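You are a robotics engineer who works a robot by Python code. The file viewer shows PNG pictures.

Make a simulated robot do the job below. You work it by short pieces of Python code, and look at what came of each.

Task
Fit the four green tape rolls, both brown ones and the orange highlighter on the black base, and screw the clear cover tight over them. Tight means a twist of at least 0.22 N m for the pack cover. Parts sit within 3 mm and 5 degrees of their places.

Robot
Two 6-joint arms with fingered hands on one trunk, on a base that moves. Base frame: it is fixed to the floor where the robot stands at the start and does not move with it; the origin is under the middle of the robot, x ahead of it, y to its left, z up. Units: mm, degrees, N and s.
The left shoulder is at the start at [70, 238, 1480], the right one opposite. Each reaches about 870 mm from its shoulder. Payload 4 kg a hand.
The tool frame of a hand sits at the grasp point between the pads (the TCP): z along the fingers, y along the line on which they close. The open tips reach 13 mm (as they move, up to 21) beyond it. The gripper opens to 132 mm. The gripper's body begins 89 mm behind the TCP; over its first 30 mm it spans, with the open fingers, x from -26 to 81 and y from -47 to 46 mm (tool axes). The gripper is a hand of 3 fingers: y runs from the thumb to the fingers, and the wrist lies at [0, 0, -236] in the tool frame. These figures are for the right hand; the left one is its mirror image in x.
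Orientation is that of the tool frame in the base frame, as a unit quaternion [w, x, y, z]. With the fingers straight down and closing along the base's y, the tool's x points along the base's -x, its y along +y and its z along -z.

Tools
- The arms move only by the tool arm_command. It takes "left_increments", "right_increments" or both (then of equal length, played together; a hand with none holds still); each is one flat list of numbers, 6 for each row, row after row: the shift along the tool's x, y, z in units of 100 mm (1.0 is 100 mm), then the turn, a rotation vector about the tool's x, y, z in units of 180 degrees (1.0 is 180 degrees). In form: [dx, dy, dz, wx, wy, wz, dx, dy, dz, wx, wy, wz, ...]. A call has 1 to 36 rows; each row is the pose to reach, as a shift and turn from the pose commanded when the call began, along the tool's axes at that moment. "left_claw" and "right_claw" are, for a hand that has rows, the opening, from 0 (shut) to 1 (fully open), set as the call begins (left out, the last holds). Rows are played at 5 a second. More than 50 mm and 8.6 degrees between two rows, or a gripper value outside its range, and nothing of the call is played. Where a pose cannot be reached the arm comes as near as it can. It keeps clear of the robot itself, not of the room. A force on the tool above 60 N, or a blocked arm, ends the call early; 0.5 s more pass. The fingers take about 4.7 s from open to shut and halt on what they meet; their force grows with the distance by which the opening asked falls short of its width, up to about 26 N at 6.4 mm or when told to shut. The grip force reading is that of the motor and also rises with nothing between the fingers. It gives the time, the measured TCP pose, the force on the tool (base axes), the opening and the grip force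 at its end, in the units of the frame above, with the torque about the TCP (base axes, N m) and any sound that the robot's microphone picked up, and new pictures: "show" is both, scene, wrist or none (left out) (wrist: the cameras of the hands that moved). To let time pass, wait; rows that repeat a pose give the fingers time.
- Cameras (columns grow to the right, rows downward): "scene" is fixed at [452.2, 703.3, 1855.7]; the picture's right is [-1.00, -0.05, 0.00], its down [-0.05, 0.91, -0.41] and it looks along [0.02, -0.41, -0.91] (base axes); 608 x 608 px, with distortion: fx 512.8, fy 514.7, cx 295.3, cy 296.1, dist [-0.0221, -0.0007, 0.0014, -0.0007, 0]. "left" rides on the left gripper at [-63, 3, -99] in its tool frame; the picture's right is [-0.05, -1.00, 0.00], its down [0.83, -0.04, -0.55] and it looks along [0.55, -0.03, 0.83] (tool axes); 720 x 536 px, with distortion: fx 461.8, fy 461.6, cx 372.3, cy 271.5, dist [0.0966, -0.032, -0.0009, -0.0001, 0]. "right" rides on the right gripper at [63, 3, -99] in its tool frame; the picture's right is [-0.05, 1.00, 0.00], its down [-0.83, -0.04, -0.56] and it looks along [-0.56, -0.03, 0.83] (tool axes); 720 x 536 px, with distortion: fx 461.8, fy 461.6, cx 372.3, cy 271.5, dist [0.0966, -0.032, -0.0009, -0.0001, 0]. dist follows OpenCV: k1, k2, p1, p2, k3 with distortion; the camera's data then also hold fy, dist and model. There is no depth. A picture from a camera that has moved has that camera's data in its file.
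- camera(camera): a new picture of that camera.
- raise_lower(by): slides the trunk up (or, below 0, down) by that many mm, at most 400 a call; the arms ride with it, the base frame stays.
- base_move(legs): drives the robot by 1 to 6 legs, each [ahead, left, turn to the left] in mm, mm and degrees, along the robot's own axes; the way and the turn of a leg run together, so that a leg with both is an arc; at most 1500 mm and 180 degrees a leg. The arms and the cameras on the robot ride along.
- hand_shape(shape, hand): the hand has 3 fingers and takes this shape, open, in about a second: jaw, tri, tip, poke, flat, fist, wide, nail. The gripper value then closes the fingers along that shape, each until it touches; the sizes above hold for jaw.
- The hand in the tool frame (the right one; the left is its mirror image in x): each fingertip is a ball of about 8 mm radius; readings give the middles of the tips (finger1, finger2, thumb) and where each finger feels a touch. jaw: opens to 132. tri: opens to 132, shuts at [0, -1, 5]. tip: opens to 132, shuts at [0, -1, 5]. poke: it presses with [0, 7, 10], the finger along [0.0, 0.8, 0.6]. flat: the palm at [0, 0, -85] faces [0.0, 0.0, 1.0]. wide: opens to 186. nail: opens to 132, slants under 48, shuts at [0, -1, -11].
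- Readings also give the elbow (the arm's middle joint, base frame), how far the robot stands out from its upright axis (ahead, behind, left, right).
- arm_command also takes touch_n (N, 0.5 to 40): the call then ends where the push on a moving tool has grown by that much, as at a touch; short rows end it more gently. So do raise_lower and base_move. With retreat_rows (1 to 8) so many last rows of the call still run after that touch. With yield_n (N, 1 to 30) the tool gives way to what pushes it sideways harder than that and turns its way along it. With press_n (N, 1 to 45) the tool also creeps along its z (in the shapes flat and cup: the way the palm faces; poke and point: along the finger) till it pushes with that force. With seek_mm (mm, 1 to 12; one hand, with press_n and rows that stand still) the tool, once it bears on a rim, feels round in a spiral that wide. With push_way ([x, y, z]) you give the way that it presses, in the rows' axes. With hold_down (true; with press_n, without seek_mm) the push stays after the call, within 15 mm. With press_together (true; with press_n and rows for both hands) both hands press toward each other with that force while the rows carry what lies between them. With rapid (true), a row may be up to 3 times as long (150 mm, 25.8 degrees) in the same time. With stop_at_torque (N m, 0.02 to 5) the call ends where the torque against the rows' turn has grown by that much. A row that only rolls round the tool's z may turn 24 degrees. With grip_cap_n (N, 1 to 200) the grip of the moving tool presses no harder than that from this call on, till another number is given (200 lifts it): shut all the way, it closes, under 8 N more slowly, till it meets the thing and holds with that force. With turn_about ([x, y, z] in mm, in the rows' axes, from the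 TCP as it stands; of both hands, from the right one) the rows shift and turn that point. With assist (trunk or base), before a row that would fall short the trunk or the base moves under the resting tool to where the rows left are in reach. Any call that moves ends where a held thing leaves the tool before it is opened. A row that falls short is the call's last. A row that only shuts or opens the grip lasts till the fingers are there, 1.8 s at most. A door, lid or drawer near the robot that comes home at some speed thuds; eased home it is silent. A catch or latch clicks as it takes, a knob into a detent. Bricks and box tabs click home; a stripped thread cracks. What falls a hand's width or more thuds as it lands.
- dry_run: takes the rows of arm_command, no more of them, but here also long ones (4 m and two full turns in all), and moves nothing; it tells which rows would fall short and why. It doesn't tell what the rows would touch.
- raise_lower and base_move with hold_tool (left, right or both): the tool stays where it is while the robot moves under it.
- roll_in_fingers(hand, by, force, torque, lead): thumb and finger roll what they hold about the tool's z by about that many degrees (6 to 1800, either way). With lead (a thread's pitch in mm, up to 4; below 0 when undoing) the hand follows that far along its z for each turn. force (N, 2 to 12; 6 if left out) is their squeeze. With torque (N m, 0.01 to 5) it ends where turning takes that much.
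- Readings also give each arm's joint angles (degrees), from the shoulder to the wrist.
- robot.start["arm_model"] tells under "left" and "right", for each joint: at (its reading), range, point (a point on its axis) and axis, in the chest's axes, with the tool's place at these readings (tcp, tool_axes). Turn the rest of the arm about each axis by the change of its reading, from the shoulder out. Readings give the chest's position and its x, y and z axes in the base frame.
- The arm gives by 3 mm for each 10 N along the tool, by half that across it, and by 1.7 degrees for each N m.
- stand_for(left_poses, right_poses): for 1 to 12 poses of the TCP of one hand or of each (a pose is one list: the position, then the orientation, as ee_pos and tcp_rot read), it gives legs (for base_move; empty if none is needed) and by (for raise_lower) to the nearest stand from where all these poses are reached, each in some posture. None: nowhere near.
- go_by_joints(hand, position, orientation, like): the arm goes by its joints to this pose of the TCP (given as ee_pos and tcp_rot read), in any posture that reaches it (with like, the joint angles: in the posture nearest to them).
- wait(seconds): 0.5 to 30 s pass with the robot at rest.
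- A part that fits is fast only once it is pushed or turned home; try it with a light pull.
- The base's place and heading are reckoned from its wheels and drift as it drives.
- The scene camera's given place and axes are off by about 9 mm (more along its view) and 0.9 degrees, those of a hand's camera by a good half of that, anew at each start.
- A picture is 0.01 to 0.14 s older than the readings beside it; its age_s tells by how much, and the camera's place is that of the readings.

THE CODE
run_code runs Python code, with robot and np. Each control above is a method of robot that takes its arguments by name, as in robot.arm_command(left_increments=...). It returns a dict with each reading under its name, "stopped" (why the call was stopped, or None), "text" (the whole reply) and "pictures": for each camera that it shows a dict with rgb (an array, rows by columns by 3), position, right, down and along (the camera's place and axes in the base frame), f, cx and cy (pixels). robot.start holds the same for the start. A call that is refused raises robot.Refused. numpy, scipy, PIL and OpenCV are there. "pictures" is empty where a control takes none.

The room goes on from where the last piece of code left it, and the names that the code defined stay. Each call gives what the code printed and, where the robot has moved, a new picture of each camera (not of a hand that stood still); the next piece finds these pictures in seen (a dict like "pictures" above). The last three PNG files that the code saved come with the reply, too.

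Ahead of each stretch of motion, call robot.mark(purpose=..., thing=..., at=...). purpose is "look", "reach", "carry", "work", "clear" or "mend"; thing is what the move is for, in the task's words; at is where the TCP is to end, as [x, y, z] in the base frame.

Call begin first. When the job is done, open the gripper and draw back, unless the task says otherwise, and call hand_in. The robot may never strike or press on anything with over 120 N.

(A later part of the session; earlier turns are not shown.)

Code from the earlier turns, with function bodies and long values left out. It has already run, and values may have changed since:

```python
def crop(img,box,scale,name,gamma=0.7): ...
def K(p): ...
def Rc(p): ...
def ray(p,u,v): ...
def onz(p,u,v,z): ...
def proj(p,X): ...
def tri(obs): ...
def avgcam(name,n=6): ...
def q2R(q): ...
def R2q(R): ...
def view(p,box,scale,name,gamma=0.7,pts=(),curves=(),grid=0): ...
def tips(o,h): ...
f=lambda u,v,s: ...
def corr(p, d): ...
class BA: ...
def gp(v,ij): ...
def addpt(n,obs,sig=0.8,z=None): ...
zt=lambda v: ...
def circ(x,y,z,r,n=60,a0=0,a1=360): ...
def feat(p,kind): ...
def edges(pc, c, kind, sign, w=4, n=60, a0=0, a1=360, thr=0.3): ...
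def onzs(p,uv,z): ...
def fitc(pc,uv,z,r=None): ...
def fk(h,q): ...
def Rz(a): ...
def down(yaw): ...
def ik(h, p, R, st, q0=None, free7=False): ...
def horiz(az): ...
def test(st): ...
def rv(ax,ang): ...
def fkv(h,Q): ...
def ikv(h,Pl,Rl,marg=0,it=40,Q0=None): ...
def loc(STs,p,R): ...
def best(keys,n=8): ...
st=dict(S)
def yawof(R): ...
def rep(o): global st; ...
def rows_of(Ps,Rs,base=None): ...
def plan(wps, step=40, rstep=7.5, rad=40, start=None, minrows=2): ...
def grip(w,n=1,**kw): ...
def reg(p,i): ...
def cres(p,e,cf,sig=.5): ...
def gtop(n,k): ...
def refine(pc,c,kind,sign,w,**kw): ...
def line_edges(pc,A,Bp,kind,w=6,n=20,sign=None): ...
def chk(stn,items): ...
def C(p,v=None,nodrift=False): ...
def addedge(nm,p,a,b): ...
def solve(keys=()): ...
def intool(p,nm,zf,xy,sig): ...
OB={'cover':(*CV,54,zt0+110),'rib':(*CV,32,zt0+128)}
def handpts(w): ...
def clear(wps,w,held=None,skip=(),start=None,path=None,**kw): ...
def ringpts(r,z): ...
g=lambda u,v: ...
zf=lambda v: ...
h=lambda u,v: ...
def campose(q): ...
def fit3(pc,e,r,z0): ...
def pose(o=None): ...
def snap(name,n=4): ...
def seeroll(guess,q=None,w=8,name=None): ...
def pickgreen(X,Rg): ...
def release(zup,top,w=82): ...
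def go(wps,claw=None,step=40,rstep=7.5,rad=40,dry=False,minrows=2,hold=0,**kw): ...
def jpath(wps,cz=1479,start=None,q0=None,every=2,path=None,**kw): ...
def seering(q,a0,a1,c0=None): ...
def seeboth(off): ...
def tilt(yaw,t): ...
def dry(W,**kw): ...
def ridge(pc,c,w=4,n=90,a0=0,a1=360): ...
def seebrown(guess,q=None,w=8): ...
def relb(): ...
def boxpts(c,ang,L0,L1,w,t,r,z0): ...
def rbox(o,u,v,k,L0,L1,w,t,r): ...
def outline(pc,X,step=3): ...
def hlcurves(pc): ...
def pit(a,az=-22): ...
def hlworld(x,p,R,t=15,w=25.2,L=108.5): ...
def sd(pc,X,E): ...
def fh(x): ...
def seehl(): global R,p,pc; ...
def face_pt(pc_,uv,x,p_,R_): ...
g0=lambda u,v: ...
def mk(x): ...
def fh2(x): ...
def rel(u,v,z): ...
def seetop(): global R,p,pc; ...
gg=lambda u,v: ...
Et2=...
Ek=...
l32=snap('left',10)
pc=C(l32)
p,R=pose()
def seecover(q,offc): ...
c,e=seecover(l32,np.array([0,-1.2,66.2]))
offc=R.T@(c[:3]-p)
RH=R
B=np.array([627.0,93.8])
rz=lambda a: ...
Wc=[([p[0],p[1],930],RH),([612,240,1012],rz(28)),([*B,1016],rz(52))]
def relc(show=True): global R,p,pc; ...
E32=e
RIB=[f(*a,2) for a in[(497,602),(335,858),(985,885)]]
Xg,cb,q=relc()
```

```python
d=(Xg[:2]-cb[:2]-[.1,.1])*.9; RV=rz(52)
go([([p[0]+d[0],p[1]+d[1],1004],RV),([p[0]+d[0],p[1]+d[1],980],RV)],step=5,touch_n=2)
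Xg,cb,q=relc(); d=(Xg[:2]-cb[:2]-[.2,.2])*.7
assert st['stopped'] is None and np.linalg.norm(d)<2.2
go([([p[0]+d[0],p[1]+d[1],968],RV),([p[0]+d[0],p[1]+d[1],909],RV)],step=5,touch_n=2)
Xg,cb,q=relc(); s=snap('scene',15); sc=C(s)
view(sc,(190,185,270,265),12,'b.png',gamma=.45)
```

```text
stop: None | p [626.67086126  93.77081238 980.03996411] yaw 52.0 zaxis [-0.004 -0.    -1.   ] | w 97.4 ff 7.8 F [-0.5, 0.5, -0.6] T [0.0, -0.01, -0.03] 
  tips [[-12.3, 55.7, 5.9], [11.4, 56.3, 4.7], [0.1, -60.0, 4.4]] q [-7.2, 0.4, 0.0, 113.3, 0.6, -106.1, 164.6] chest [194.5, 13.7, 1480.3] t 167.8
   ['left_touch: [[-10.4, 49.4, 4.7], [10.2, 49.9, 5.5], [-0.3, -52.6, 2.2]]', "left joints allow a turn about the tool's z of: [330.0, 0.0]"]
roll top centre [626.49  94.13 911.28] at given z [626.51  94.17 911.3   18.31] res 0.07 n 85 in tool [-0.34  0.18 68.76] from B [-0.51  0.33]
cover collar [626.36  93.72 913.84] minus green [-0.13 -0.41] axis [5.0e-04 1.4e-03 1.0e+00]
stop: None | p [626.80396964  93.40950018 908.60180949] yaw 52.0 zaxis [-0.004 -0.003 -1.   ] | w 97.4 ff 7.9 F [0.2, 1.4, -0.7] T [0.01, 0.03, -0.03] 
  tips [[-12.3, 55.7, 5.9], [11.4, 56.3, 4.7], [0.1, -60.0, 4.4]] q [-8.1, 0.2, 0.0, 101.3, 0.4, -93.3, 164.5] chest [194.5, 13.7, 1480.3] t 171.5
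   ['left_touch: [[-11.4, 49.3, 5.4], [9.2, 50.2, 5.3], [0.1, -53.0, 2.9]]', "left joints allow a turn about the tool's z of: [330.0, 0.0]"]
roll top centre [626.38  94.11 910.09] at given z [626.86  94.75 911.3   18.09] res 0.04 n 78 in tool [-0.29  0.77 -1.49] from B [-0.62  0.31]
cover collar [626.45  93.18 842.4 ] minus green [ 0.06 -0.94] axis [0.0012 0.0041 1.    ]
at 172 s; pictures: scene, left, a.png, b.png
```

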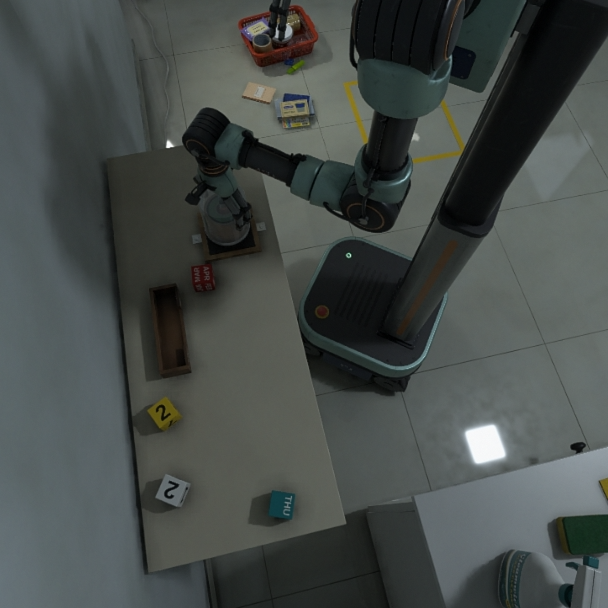

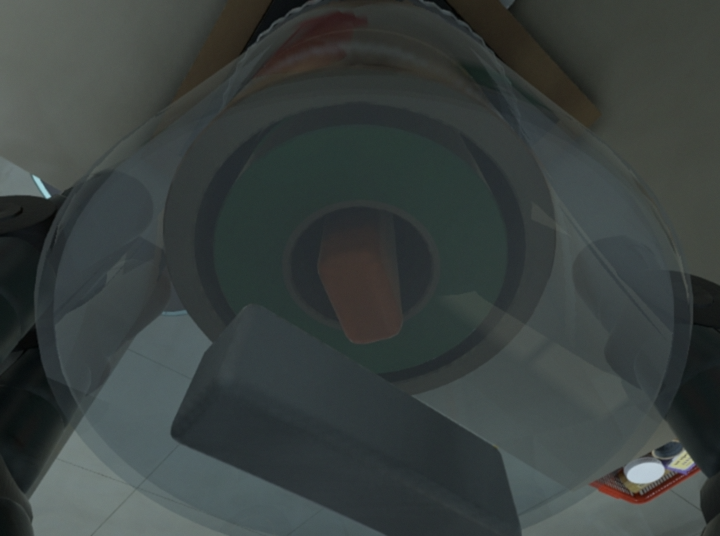

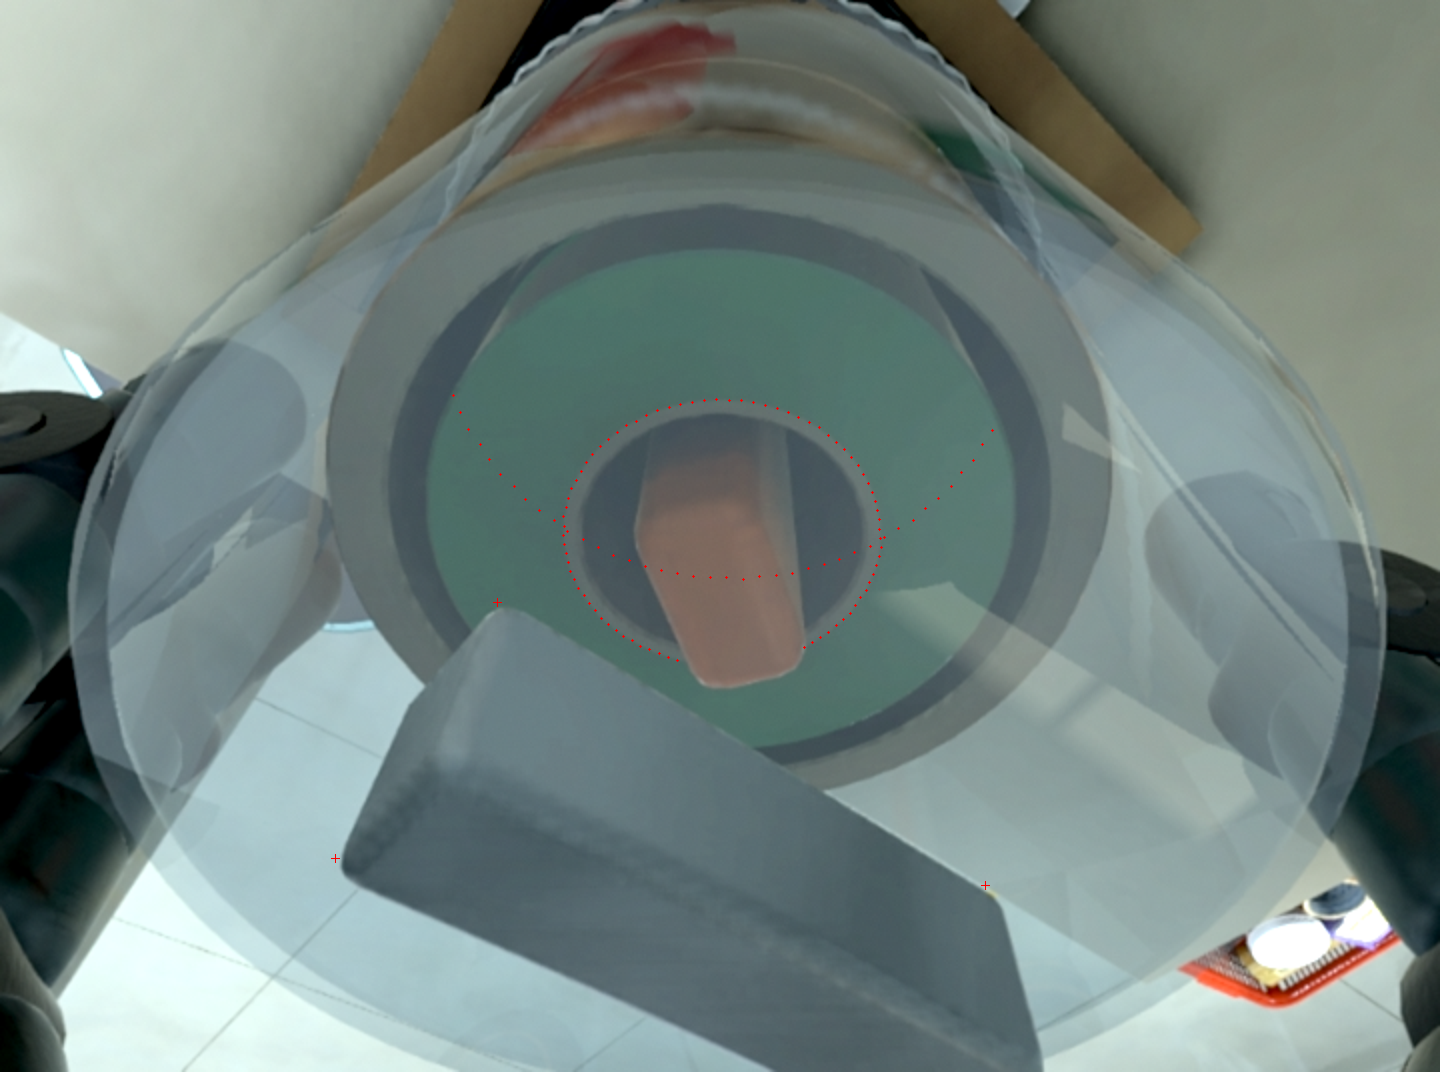

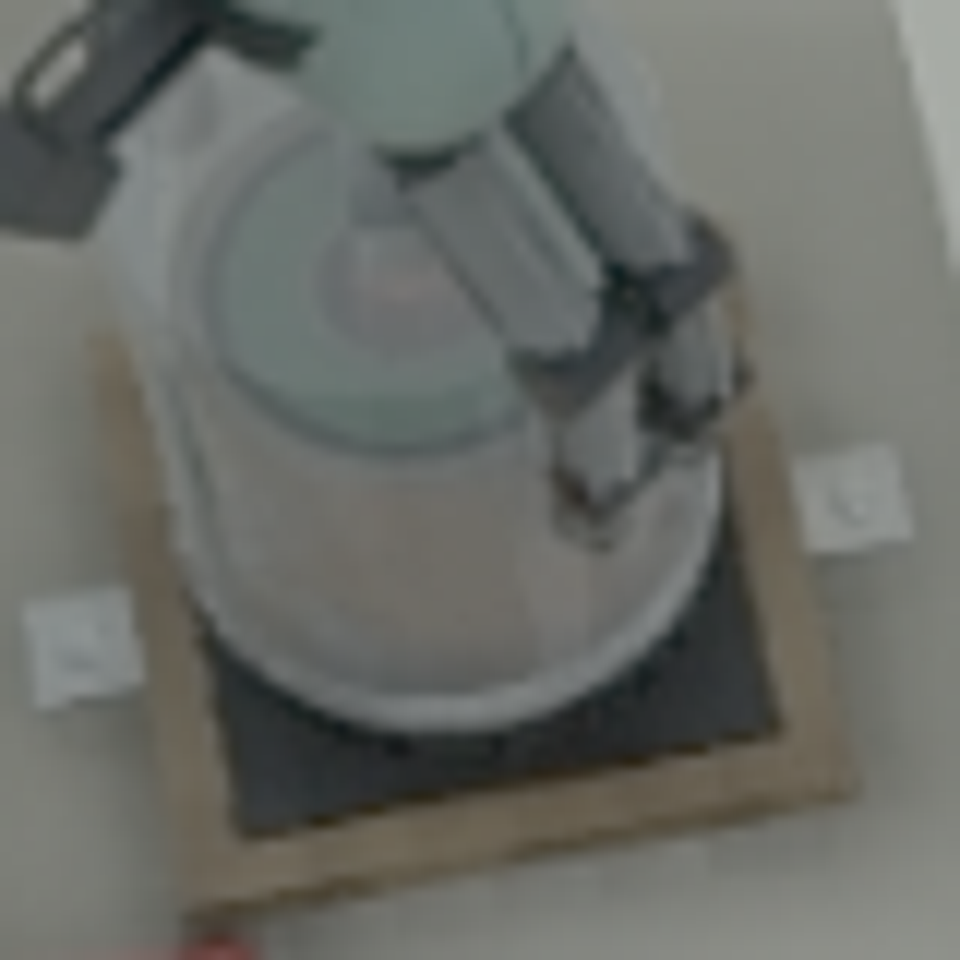

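```python
offc=offc+[0,-1.3,0]; cb=p+R@offc; d=(Xg[:2]-cb[:2]-[.2,.2])*.85; print(d)
go([([p[0]+d[0],p[1]+d[1],905.5],RV),([p[0]+d[0],p[1]+d[1],888],RV)],step=2.5,touch_n=3)
Xg,cb,q=relc(); s=snap('scene',15); sc=C(s)
view(sc,(190,185,270,265),12,'b.png',gamma=.45,curves=[proj(sc,circ(626.4,93.2,cb[2]-11.5,52.5))])
```

```text
[-1.09494448  1.30545053]
stop: stopped in row 8 (left hand): the force on the tool changed by as much as was asked; the commanded pose now lies on the row's line, as far along as the tool got | p [623.83269415  94.01463634 898.09504343] yaw 52.0 zaxis [-0.007 -0.001 -1.   ] | w 97.1 ff 7.6 F [0.4, -0.8, -0.5] T [0.12, 0.11, -0.02] 
  tips [[-12.3, 55.7, 5.9], [11.4, 56.3, 4.7], [0.1, -60.0, 4.4]] q [-8.2, 0.4, 0.0, 99.3, 0.5, -91.3, 164.5] chest [194.5, 13.3, 1480.3] t 173.7
   ['left_touch: [[-10.3, 50.1, 4.5], [10.0, 49.8, 4.7], [0.0, -53.4, 3.0]]', "left joints allow a turn about the tool's z of: [330.0, 0.0]", "stopped in row 8 (left hand): the force on the tool changed by as much as was asked; the commanded pose now lies on the row's line, as far along as the tool got"]
roll top centre [624.46  93.44 911.42] at given z [624.73  93.45 911.3   18.21] res 0.12 n 42 in tool [  0.13  -0.78 -13.32] from B [-2.54 -0.36]
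cover collar [624.3   93.14 831.89] minus green [-0.16 -0.3 ] axis [0.0043 0.0018 1.    ]
at 174 s; pictures: scene, left, a.png, b.png
```

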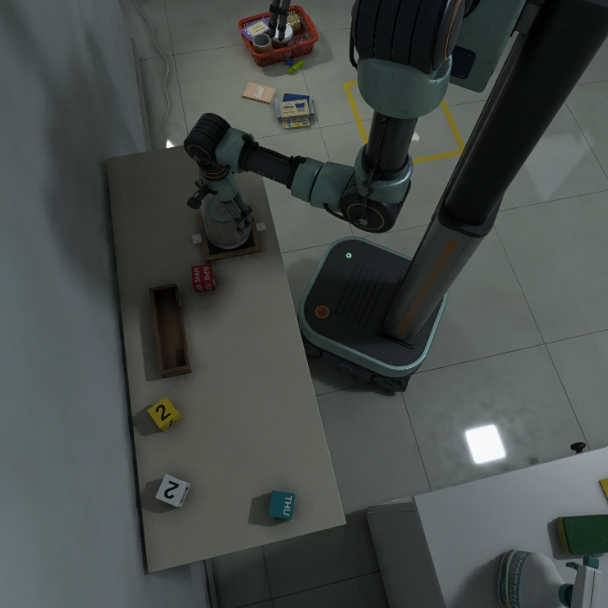

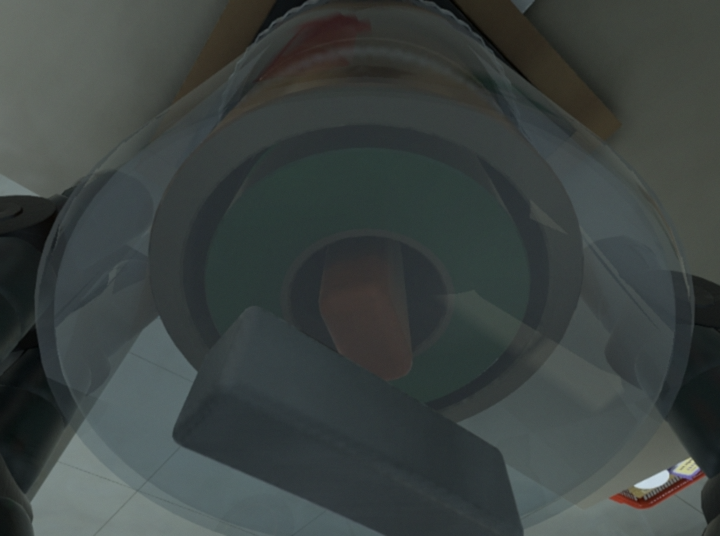

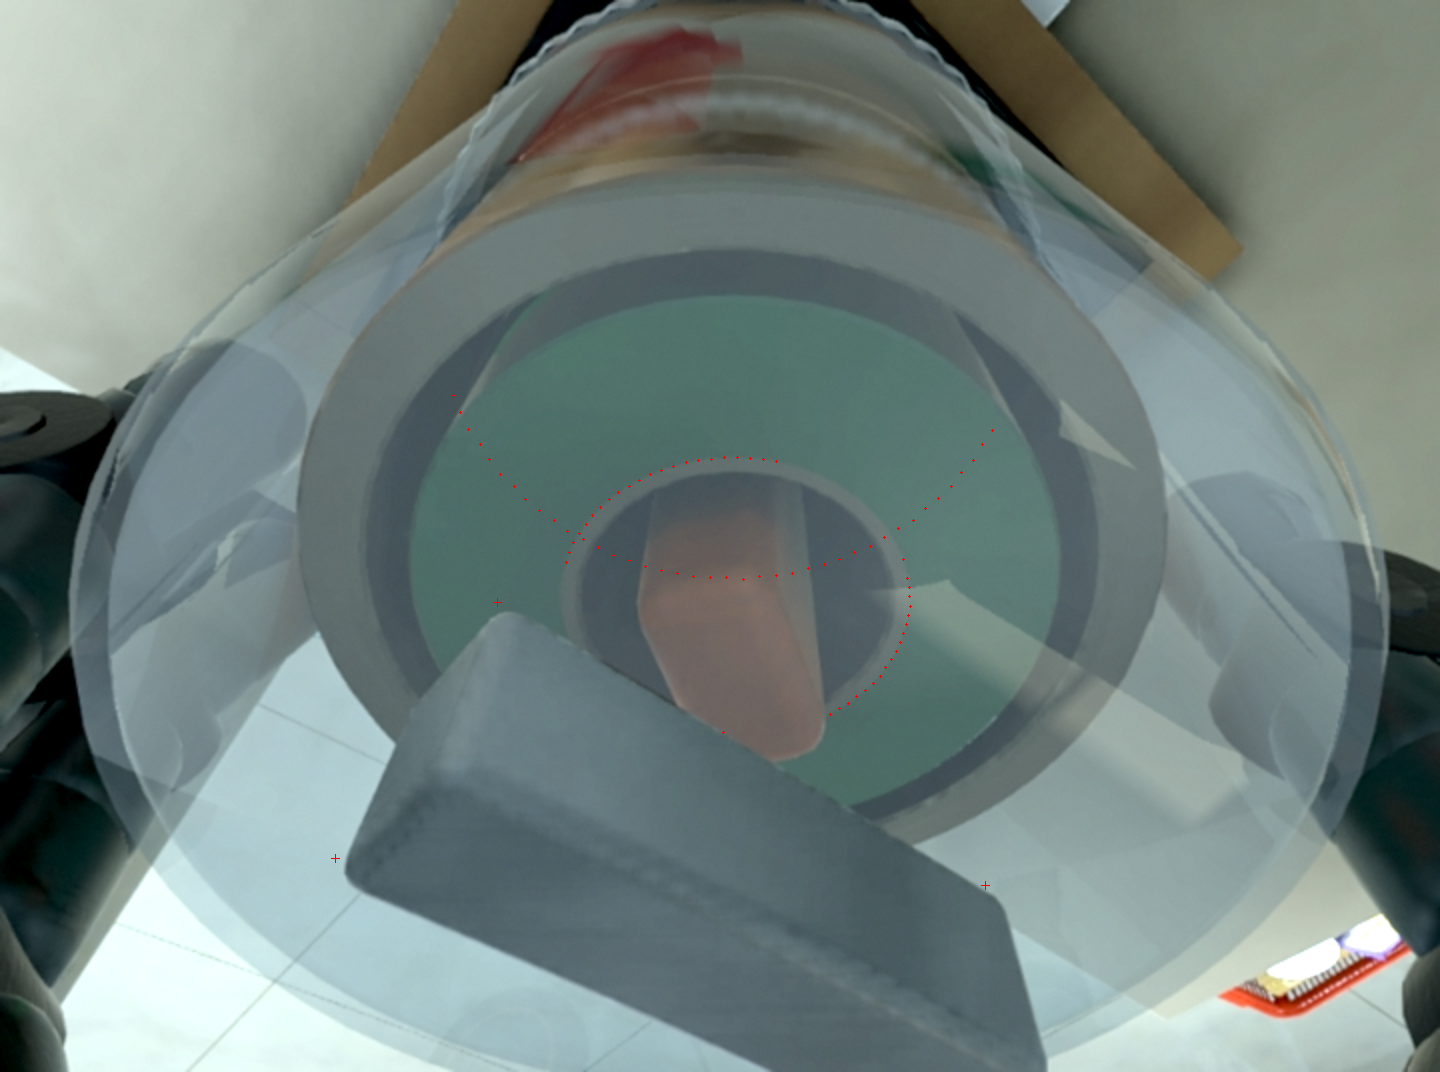

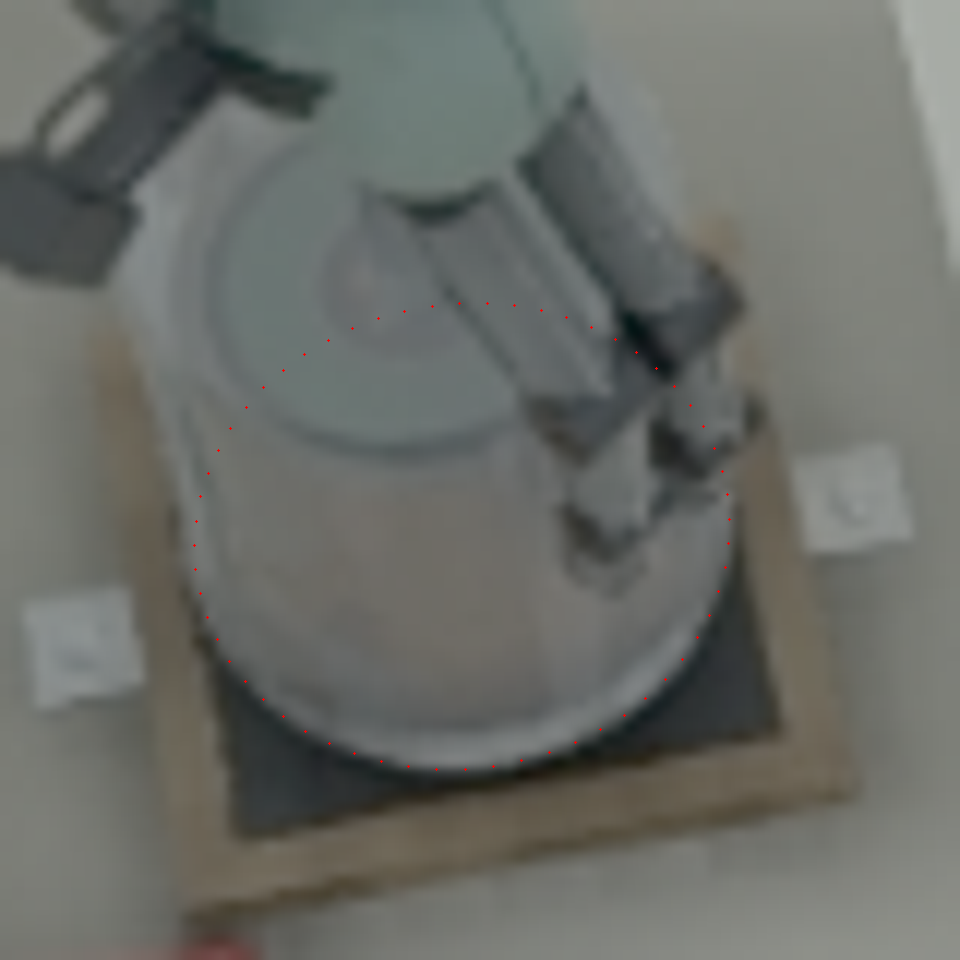

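```python
robot.mark(purpose='work',thing='clear cover',at=[float(B[0]),float(B[1]),893])
def turn(angles,tq,press=3,**kw):
    rows=[]
    for a in angles: rows+=[0,0,0,0,0,float(a)/180]
    return rep(robot.arm_command(left_increments=rows,stop_at_torque=tq,press_n=press,turn_about=[0.1,-1.0,0],**kw))
turn(np.r_[4,np.arange(12,141,8)],0.25)
Xg,cb,q=relc()
```

```text
stop: None | p [627.97847548  94.64852132 896.43024737] yaw -88.0 zaxis [-0.001  0.002 -1.   ] | w 98.2 ff 7.8 F [-0.7, -2.4, 2.9] T [0.04, -0.23, 0.03] 
  tips [[-12.3, 55.7, 5.9], [11.4, 56.3, 4.7], [0.1, -60.0, 4.4]] q [-7.8, 0.3, 0.0, 98.6, 0.3, -90.9, 24.5] chest [193.1, 13.5, 1479.8] t 177.7
   ['left_touch: [[-11.0, 50.5, 5.4], [10.2, 49.5, 5.5], [0.3, -53.3, -23.3]]', "left joints allow a turn about the tool's z of: [190.0, -140.0]"]
roll top centre [627.42  94.47 911.06] at given z [627.44  94.28 911.3   18.27] res 0.04 n 66 in tool [ -0.13  -0.57 -14.63] from B [0.42 0.67]
cover collar [626.66  94.82 830.23] minus green [-0.77  0.35] axis [ 0.0039 -0.001   1.    ]
at 178 s; pictures: scene, left, a.png
```

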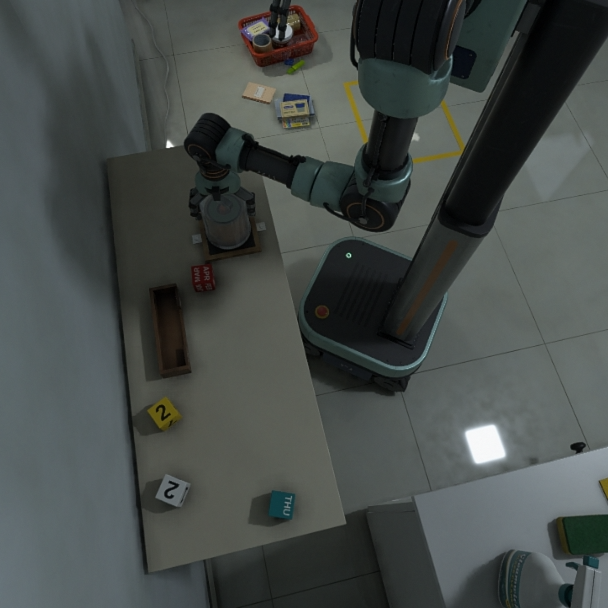

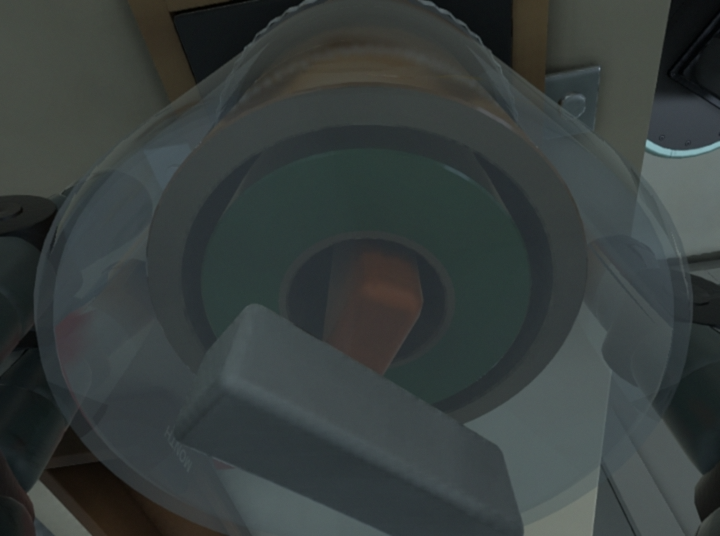

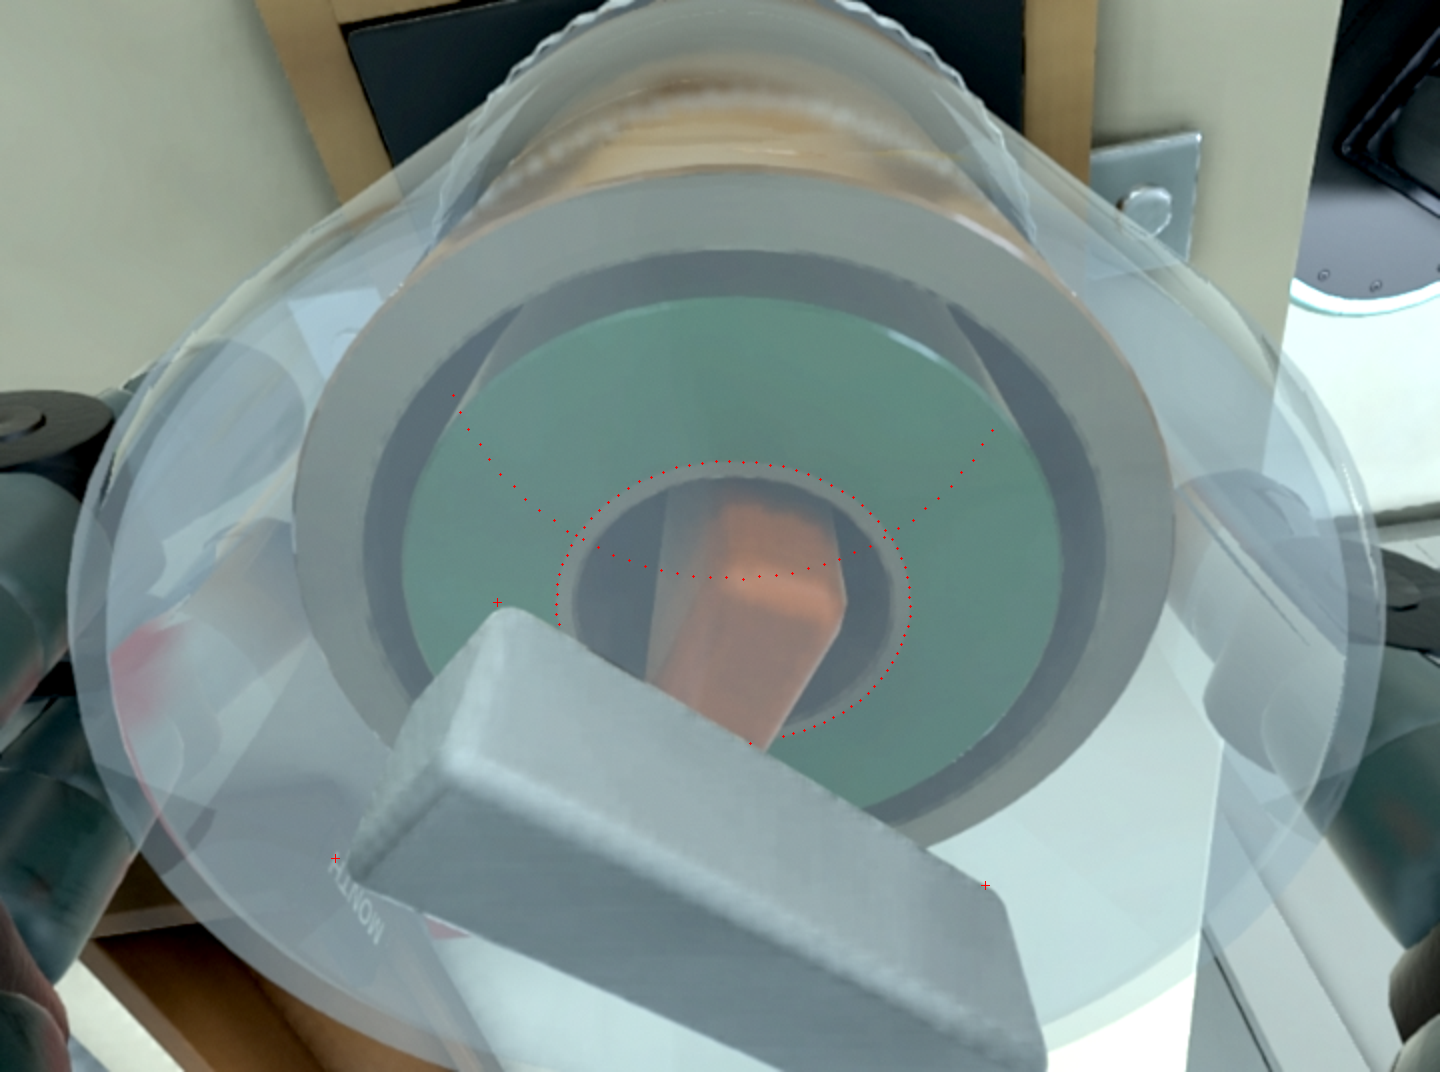

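```python
turn(np.r_[np.arange(6,90,8),np.arange(91,190,4.5)],0.3)
Xg,cb,q=relc()
```

```text
stop: None | p [625.07404541  93.98619297 895.64945475] yaw 86.7 zaxis [-0.006 -0.002 -1.   ] | w 98.7 ff 8.3 F [1.4, -0.9, 2.2] T [0.02, 0.03, 0.03] 
  tips [[-12.3, 55.7, 5.9], [11.9, 55.2, 6.2], [0.0, -59.2, 3.8]] q [-8.0, 0.3, 0.0, 98.5, 0.4, -90.7, -160.9] chest [194.8, 13.0, 1480.3] t 184.7
   ['left_touch: [[-10.5, 49.7, 6.0], [10.2, 49.5, 5.7], [0.3, -51.6, 3.6]]', "left joints allow a turn about the tool's z of: [10.0, -330.0]"]
roll top centre [625.44  93.88 912.3 ] at given z [625.42  93.08 911.3   18.58] res 0.03 n 65 in tool [  0.12  -0.28 -16.65] from B [-1.56  0.08]
cover collar [625.96  93.68 829.44] minus green [ 0.52 -0.2 ] axis [0.0024 0.0016 1.    ]
at 185 s; pictures: scene, left, a.png
```

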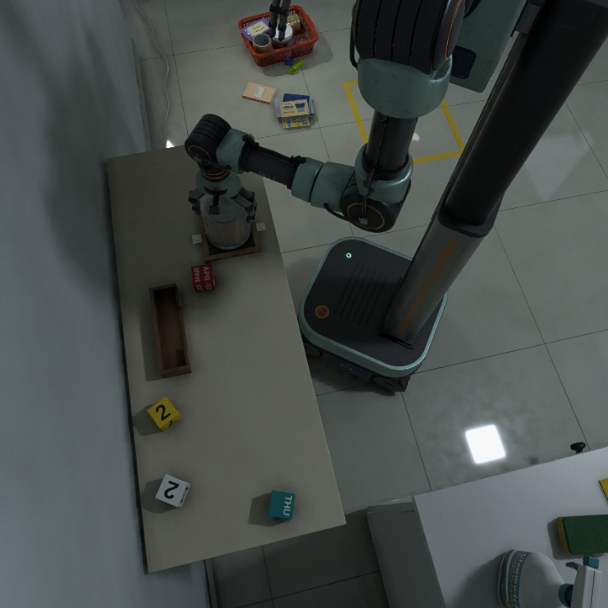

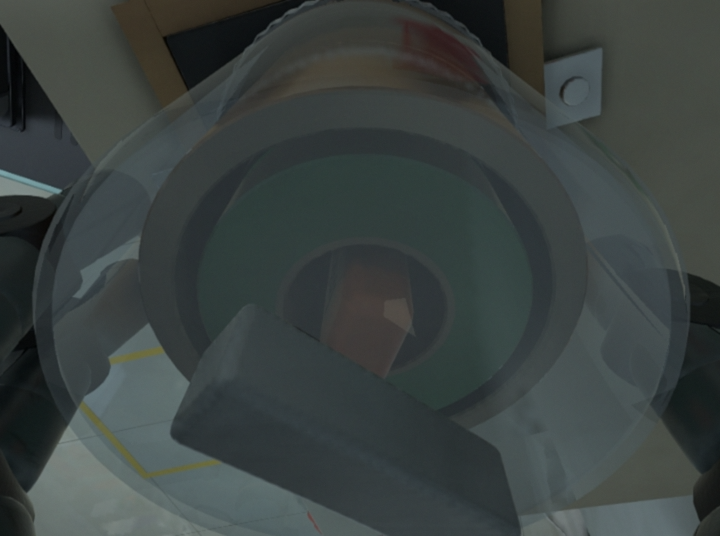

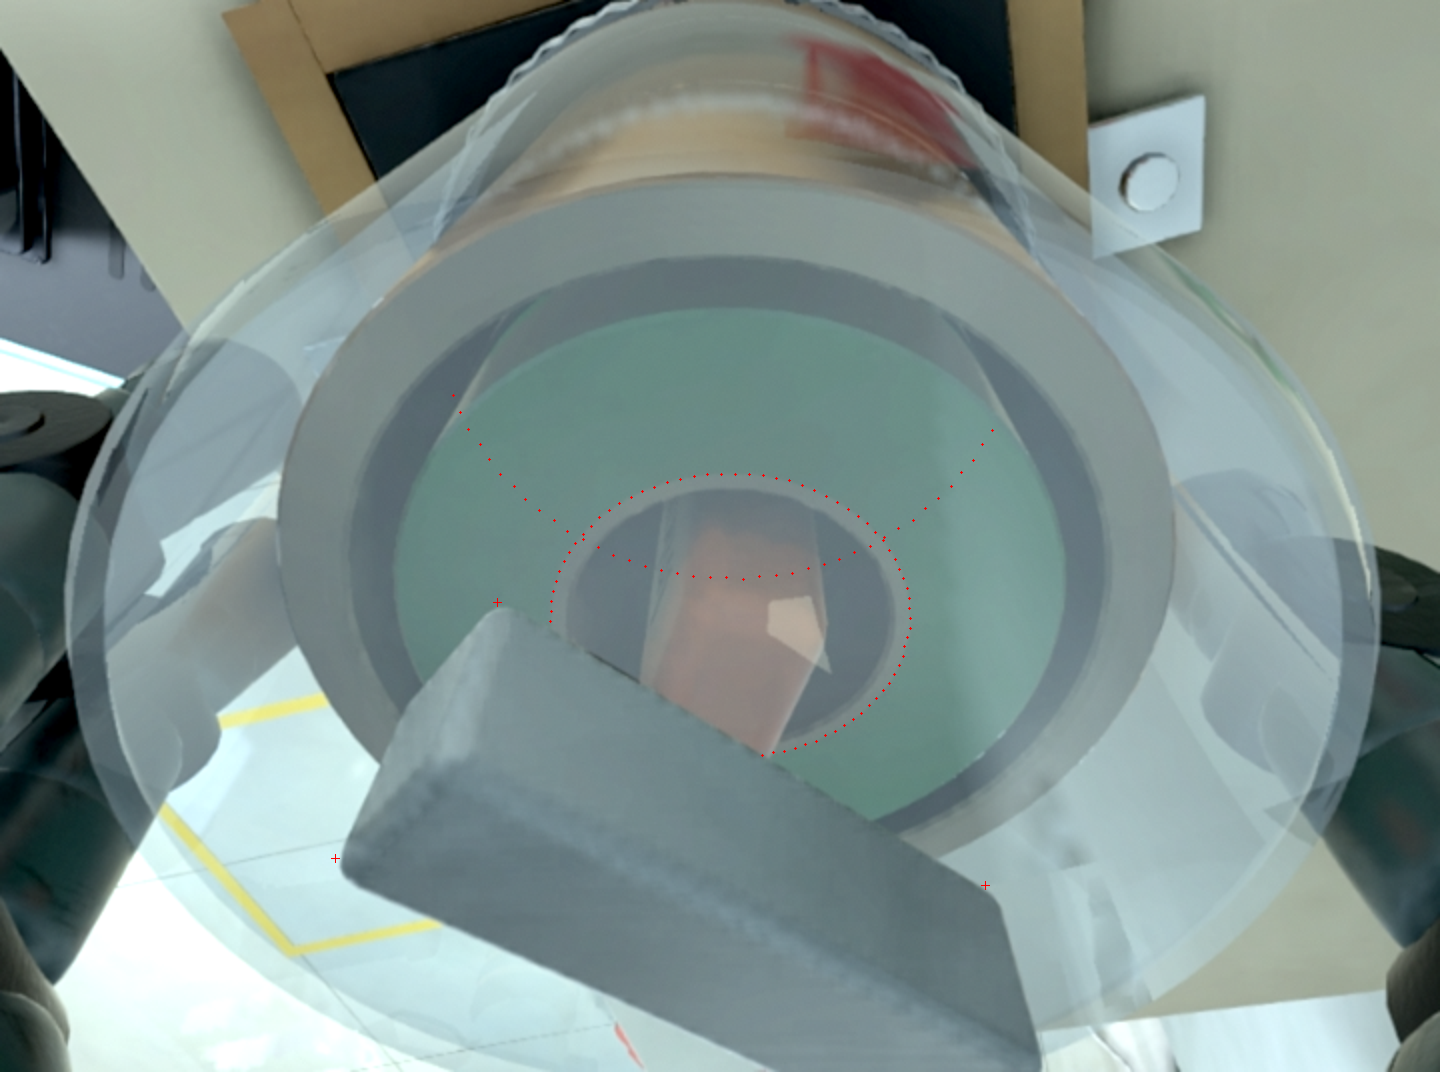

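```python
robot.mark(purpose='work',thing='clear cover',at=[float(B[0]),float(B[1]),894])
grip(114)
rows=[]
for a in np.r_[8,np.arange(28,270,23.5),272]: rows+=[0,0,0,0,0,-float(a)/180]
t=robot.dry_run(left_increments=rows)['text']; assert t.startswith('every'),t
rep(robot.arm_command(left_increments=rows))
Xg,cb,q=relc()
```

```text
stop: None | p [625.98389898  94.17510037 894.4640594 ] yaw 86.6 zaxis [-0.004  0.001 -1.   ] | w 112.6 ff 0.1 F [0.1, -0.4, -0.6] T [0.01, 0.03, -0.01] 
  tips [[-12.3, 65.0, 6.3], [12.1, 64.3, 6.9], [0.0, -66.0, 4.3]] q [-8.1, 0.2, 0.0, 98.5, 0.2, -90.5, -160.9] chest [194.8, 13.4, 1480.3] t 185.8
   ['left_mean force: [0.49, -0.68, 0.81]', "left joints allow a turn about the tool's z of: [10.0, -330.0]"]
stop: None | p [625.35354037  93.43102436 893.69923479] yaw -1.6 zaxis [-0.008  0.    -1.   ] | w 112.7 ff 0.2 F [0.1, 0.1, -0.9] T [0.03, -0.02, 0.02] 
  tips [[-12.3, 65.0, 6.3], [12.1, 64.3, 6.9], [0.0, -66.0, 4.3]] q [-8.0, 0.2, 0.0, 98.3, 0.3, -90.6, 111.0] chest [194.9, 13.3, 1480.3] t 188.9
   ["left joints allow a turn about the tool's z of: [280.0, -60.0]"]
roll top centre [626.9   93.13 910.99] at given z [627.18  93.14 911.3   18.23] res 0.04 n 57 in tool [ -1.42  -0.26 -17.3 ] from B [-0.1  -0.67]
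cover collar [624.71  92.19 827.5 ] minus green [-2.18 -0.94] axis [0.0071 0.0029 1.    ]
at 189 s; pictures: scene, left, a.png
```

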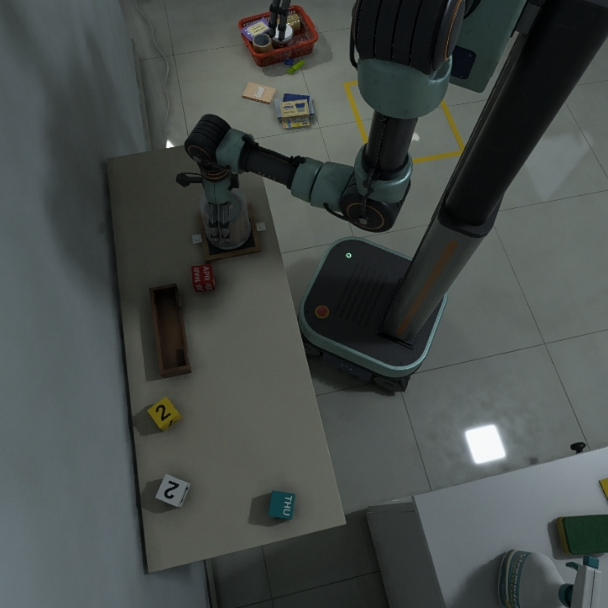

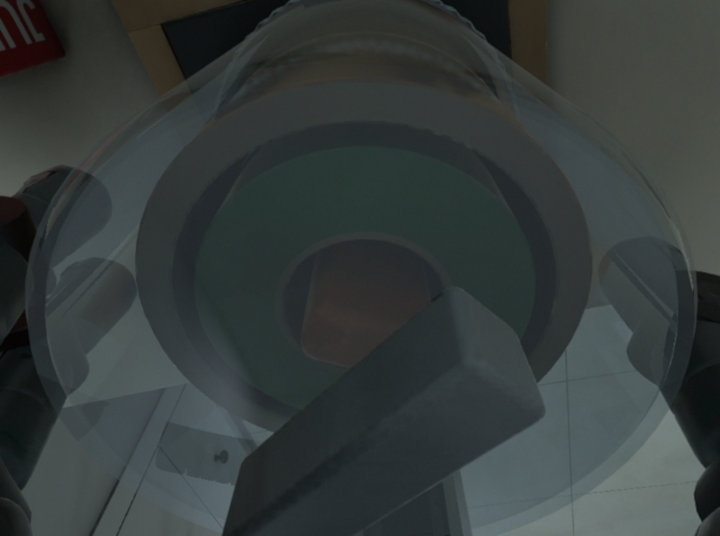

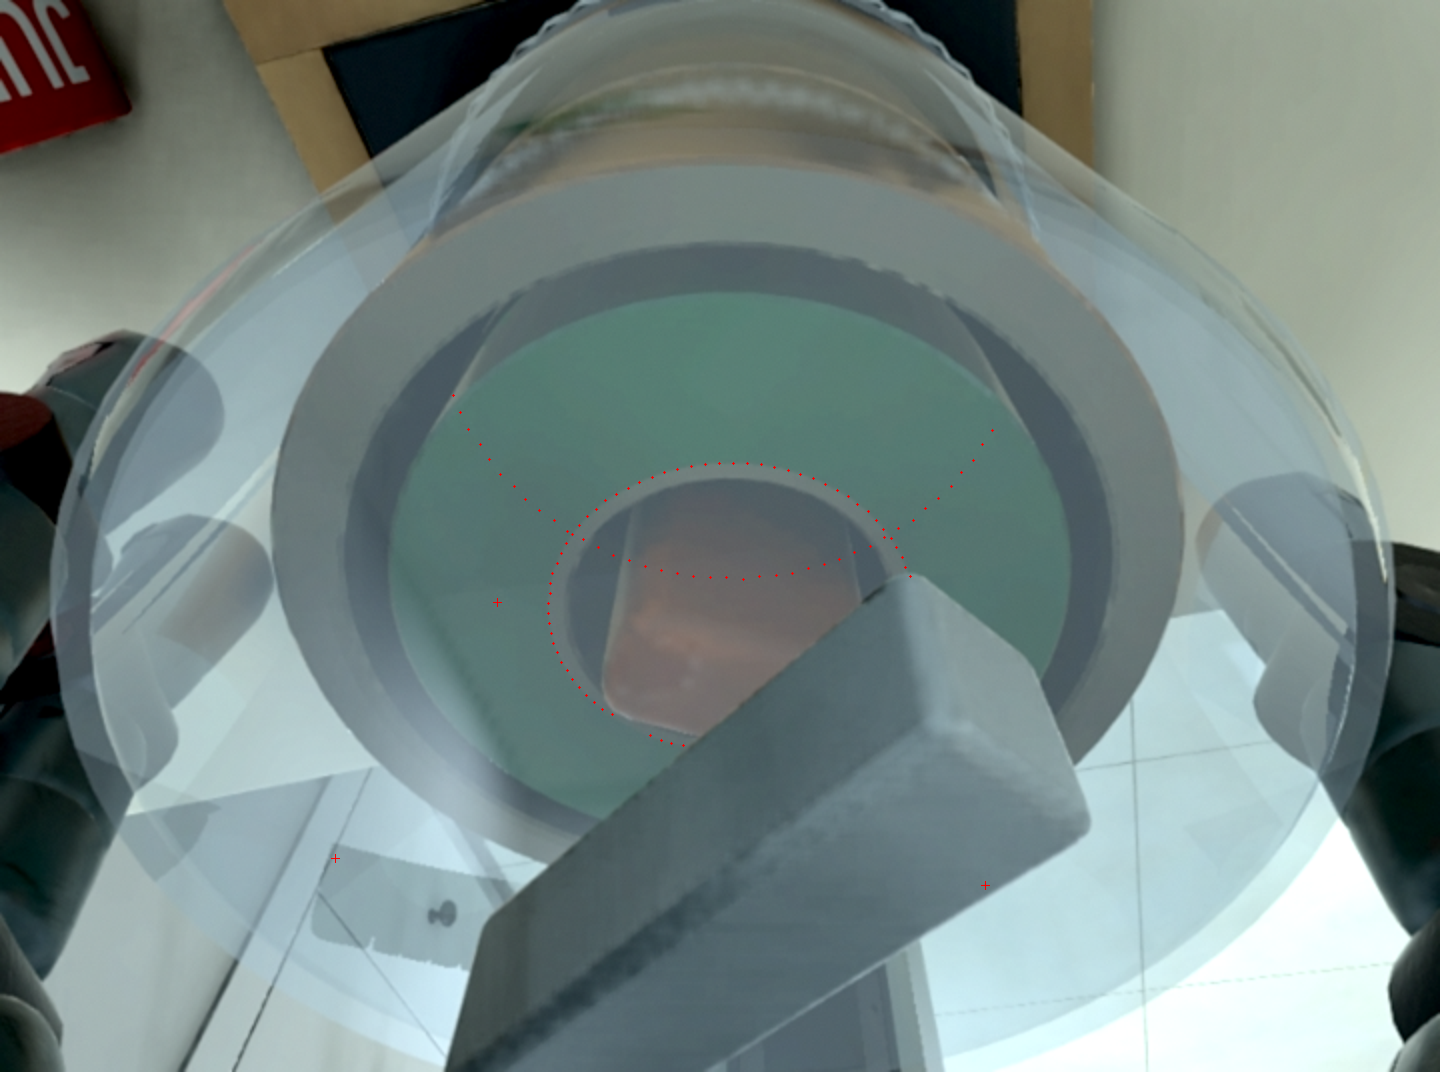

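```python
go([([p[0]+1.4,p[1],p[2]+.5],down(-1.6))],claw=90,grip_cap_n=10,step=1,hold=3)
assert st['left_finger_force']>6 and st['left_grip_width']>94
def turn(angles,tq,press=3,about=(0,-.5,0),**kw):
    rows=[]
    for a in angles: rows+=[0,0,0,0,0,float(a)/180]
    return rep(robot.arm_command(left_increments=rows,stop_at_torque=tq,press_n=press,turn_about=list(about),**kw))
qa=snap('left',4)
turn(np.arange(4,180,5),0.3)
Xg,cb,q=relc()
view({'rgb':np.hstack([qa['rgb'][250:536,180:600],q['rgb'][250:536,180:600]])},(0,0,840,286),1.7,'b.png',gamma=.5)
```

```text
stop: None | p [627.07557449  93.58250638 893.10314958] yaw -1.6 zaxis [ 0.001  0.004 -1.   ] | w 100.0 ff 9.8 F [-2.0, -3.1, -0.3] T [0.04, 0.02, -0.01] 
  tips [[-12.5, 58.4, 5.8], [12.0, 56.2, 5.8], [-0.1, -58.6, 4.3]] q [-8.1, 0.0, 0.0, 98.5, -0.1, -90.3, 110.8] chest [194.6, 12.8, 1480.3] t 190.4
   ['left_mean force: [-1.2, -2.04, -0.14]', 'left_touch: [[-9.7, 51.8, 5.8], [9.5, 51.0, 6.3], [0.1, -50.4, 3.8]]', "left joints allow a turn about the tool's z of: [280.0, -60.0]"]
stop: None | p [627.51930178  92.43899592 891.91795833] yaw 179.7 zaxis [ 0.005 -0.001 -1.   ] | w 99.7 ff 9.8 F [2.1, 0.7, 2.8] T [-0.1, 0.0, 0.01] 
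  tips [[-12.5, 58.4, 5.8], [12.0, 56.2, 5.8], [-0.1, -58.6, 4.3]] q [-8.2, -0.1, 0.0, 98.1, -0.2, -89.5, -67.9] chest [195.7, 13.4, 1479.5] t 198.0
   ['left_touch: [[-9.8, 52.8, 5.9], [10.1, 51.4, 6.1], [-0.1, -51.3, 4.2]]', "left joints allow a turn about the tool's z of: [100.0, -240.0]"]
roll top centre [626.13  91.41 911.22] at given z [626.11  91.48 911.3   18.33] res 0.07 n 35 in tool [ -1.28   1.07 -19.31] from B [-0.87 -2.39]
cover collar [627.94  93.61 825.71] minus green [1.81 2.21] axis [-0.0042 -0.0018  1.    ]
at 198 s; pictures: scene, left, a.png, b.png
```

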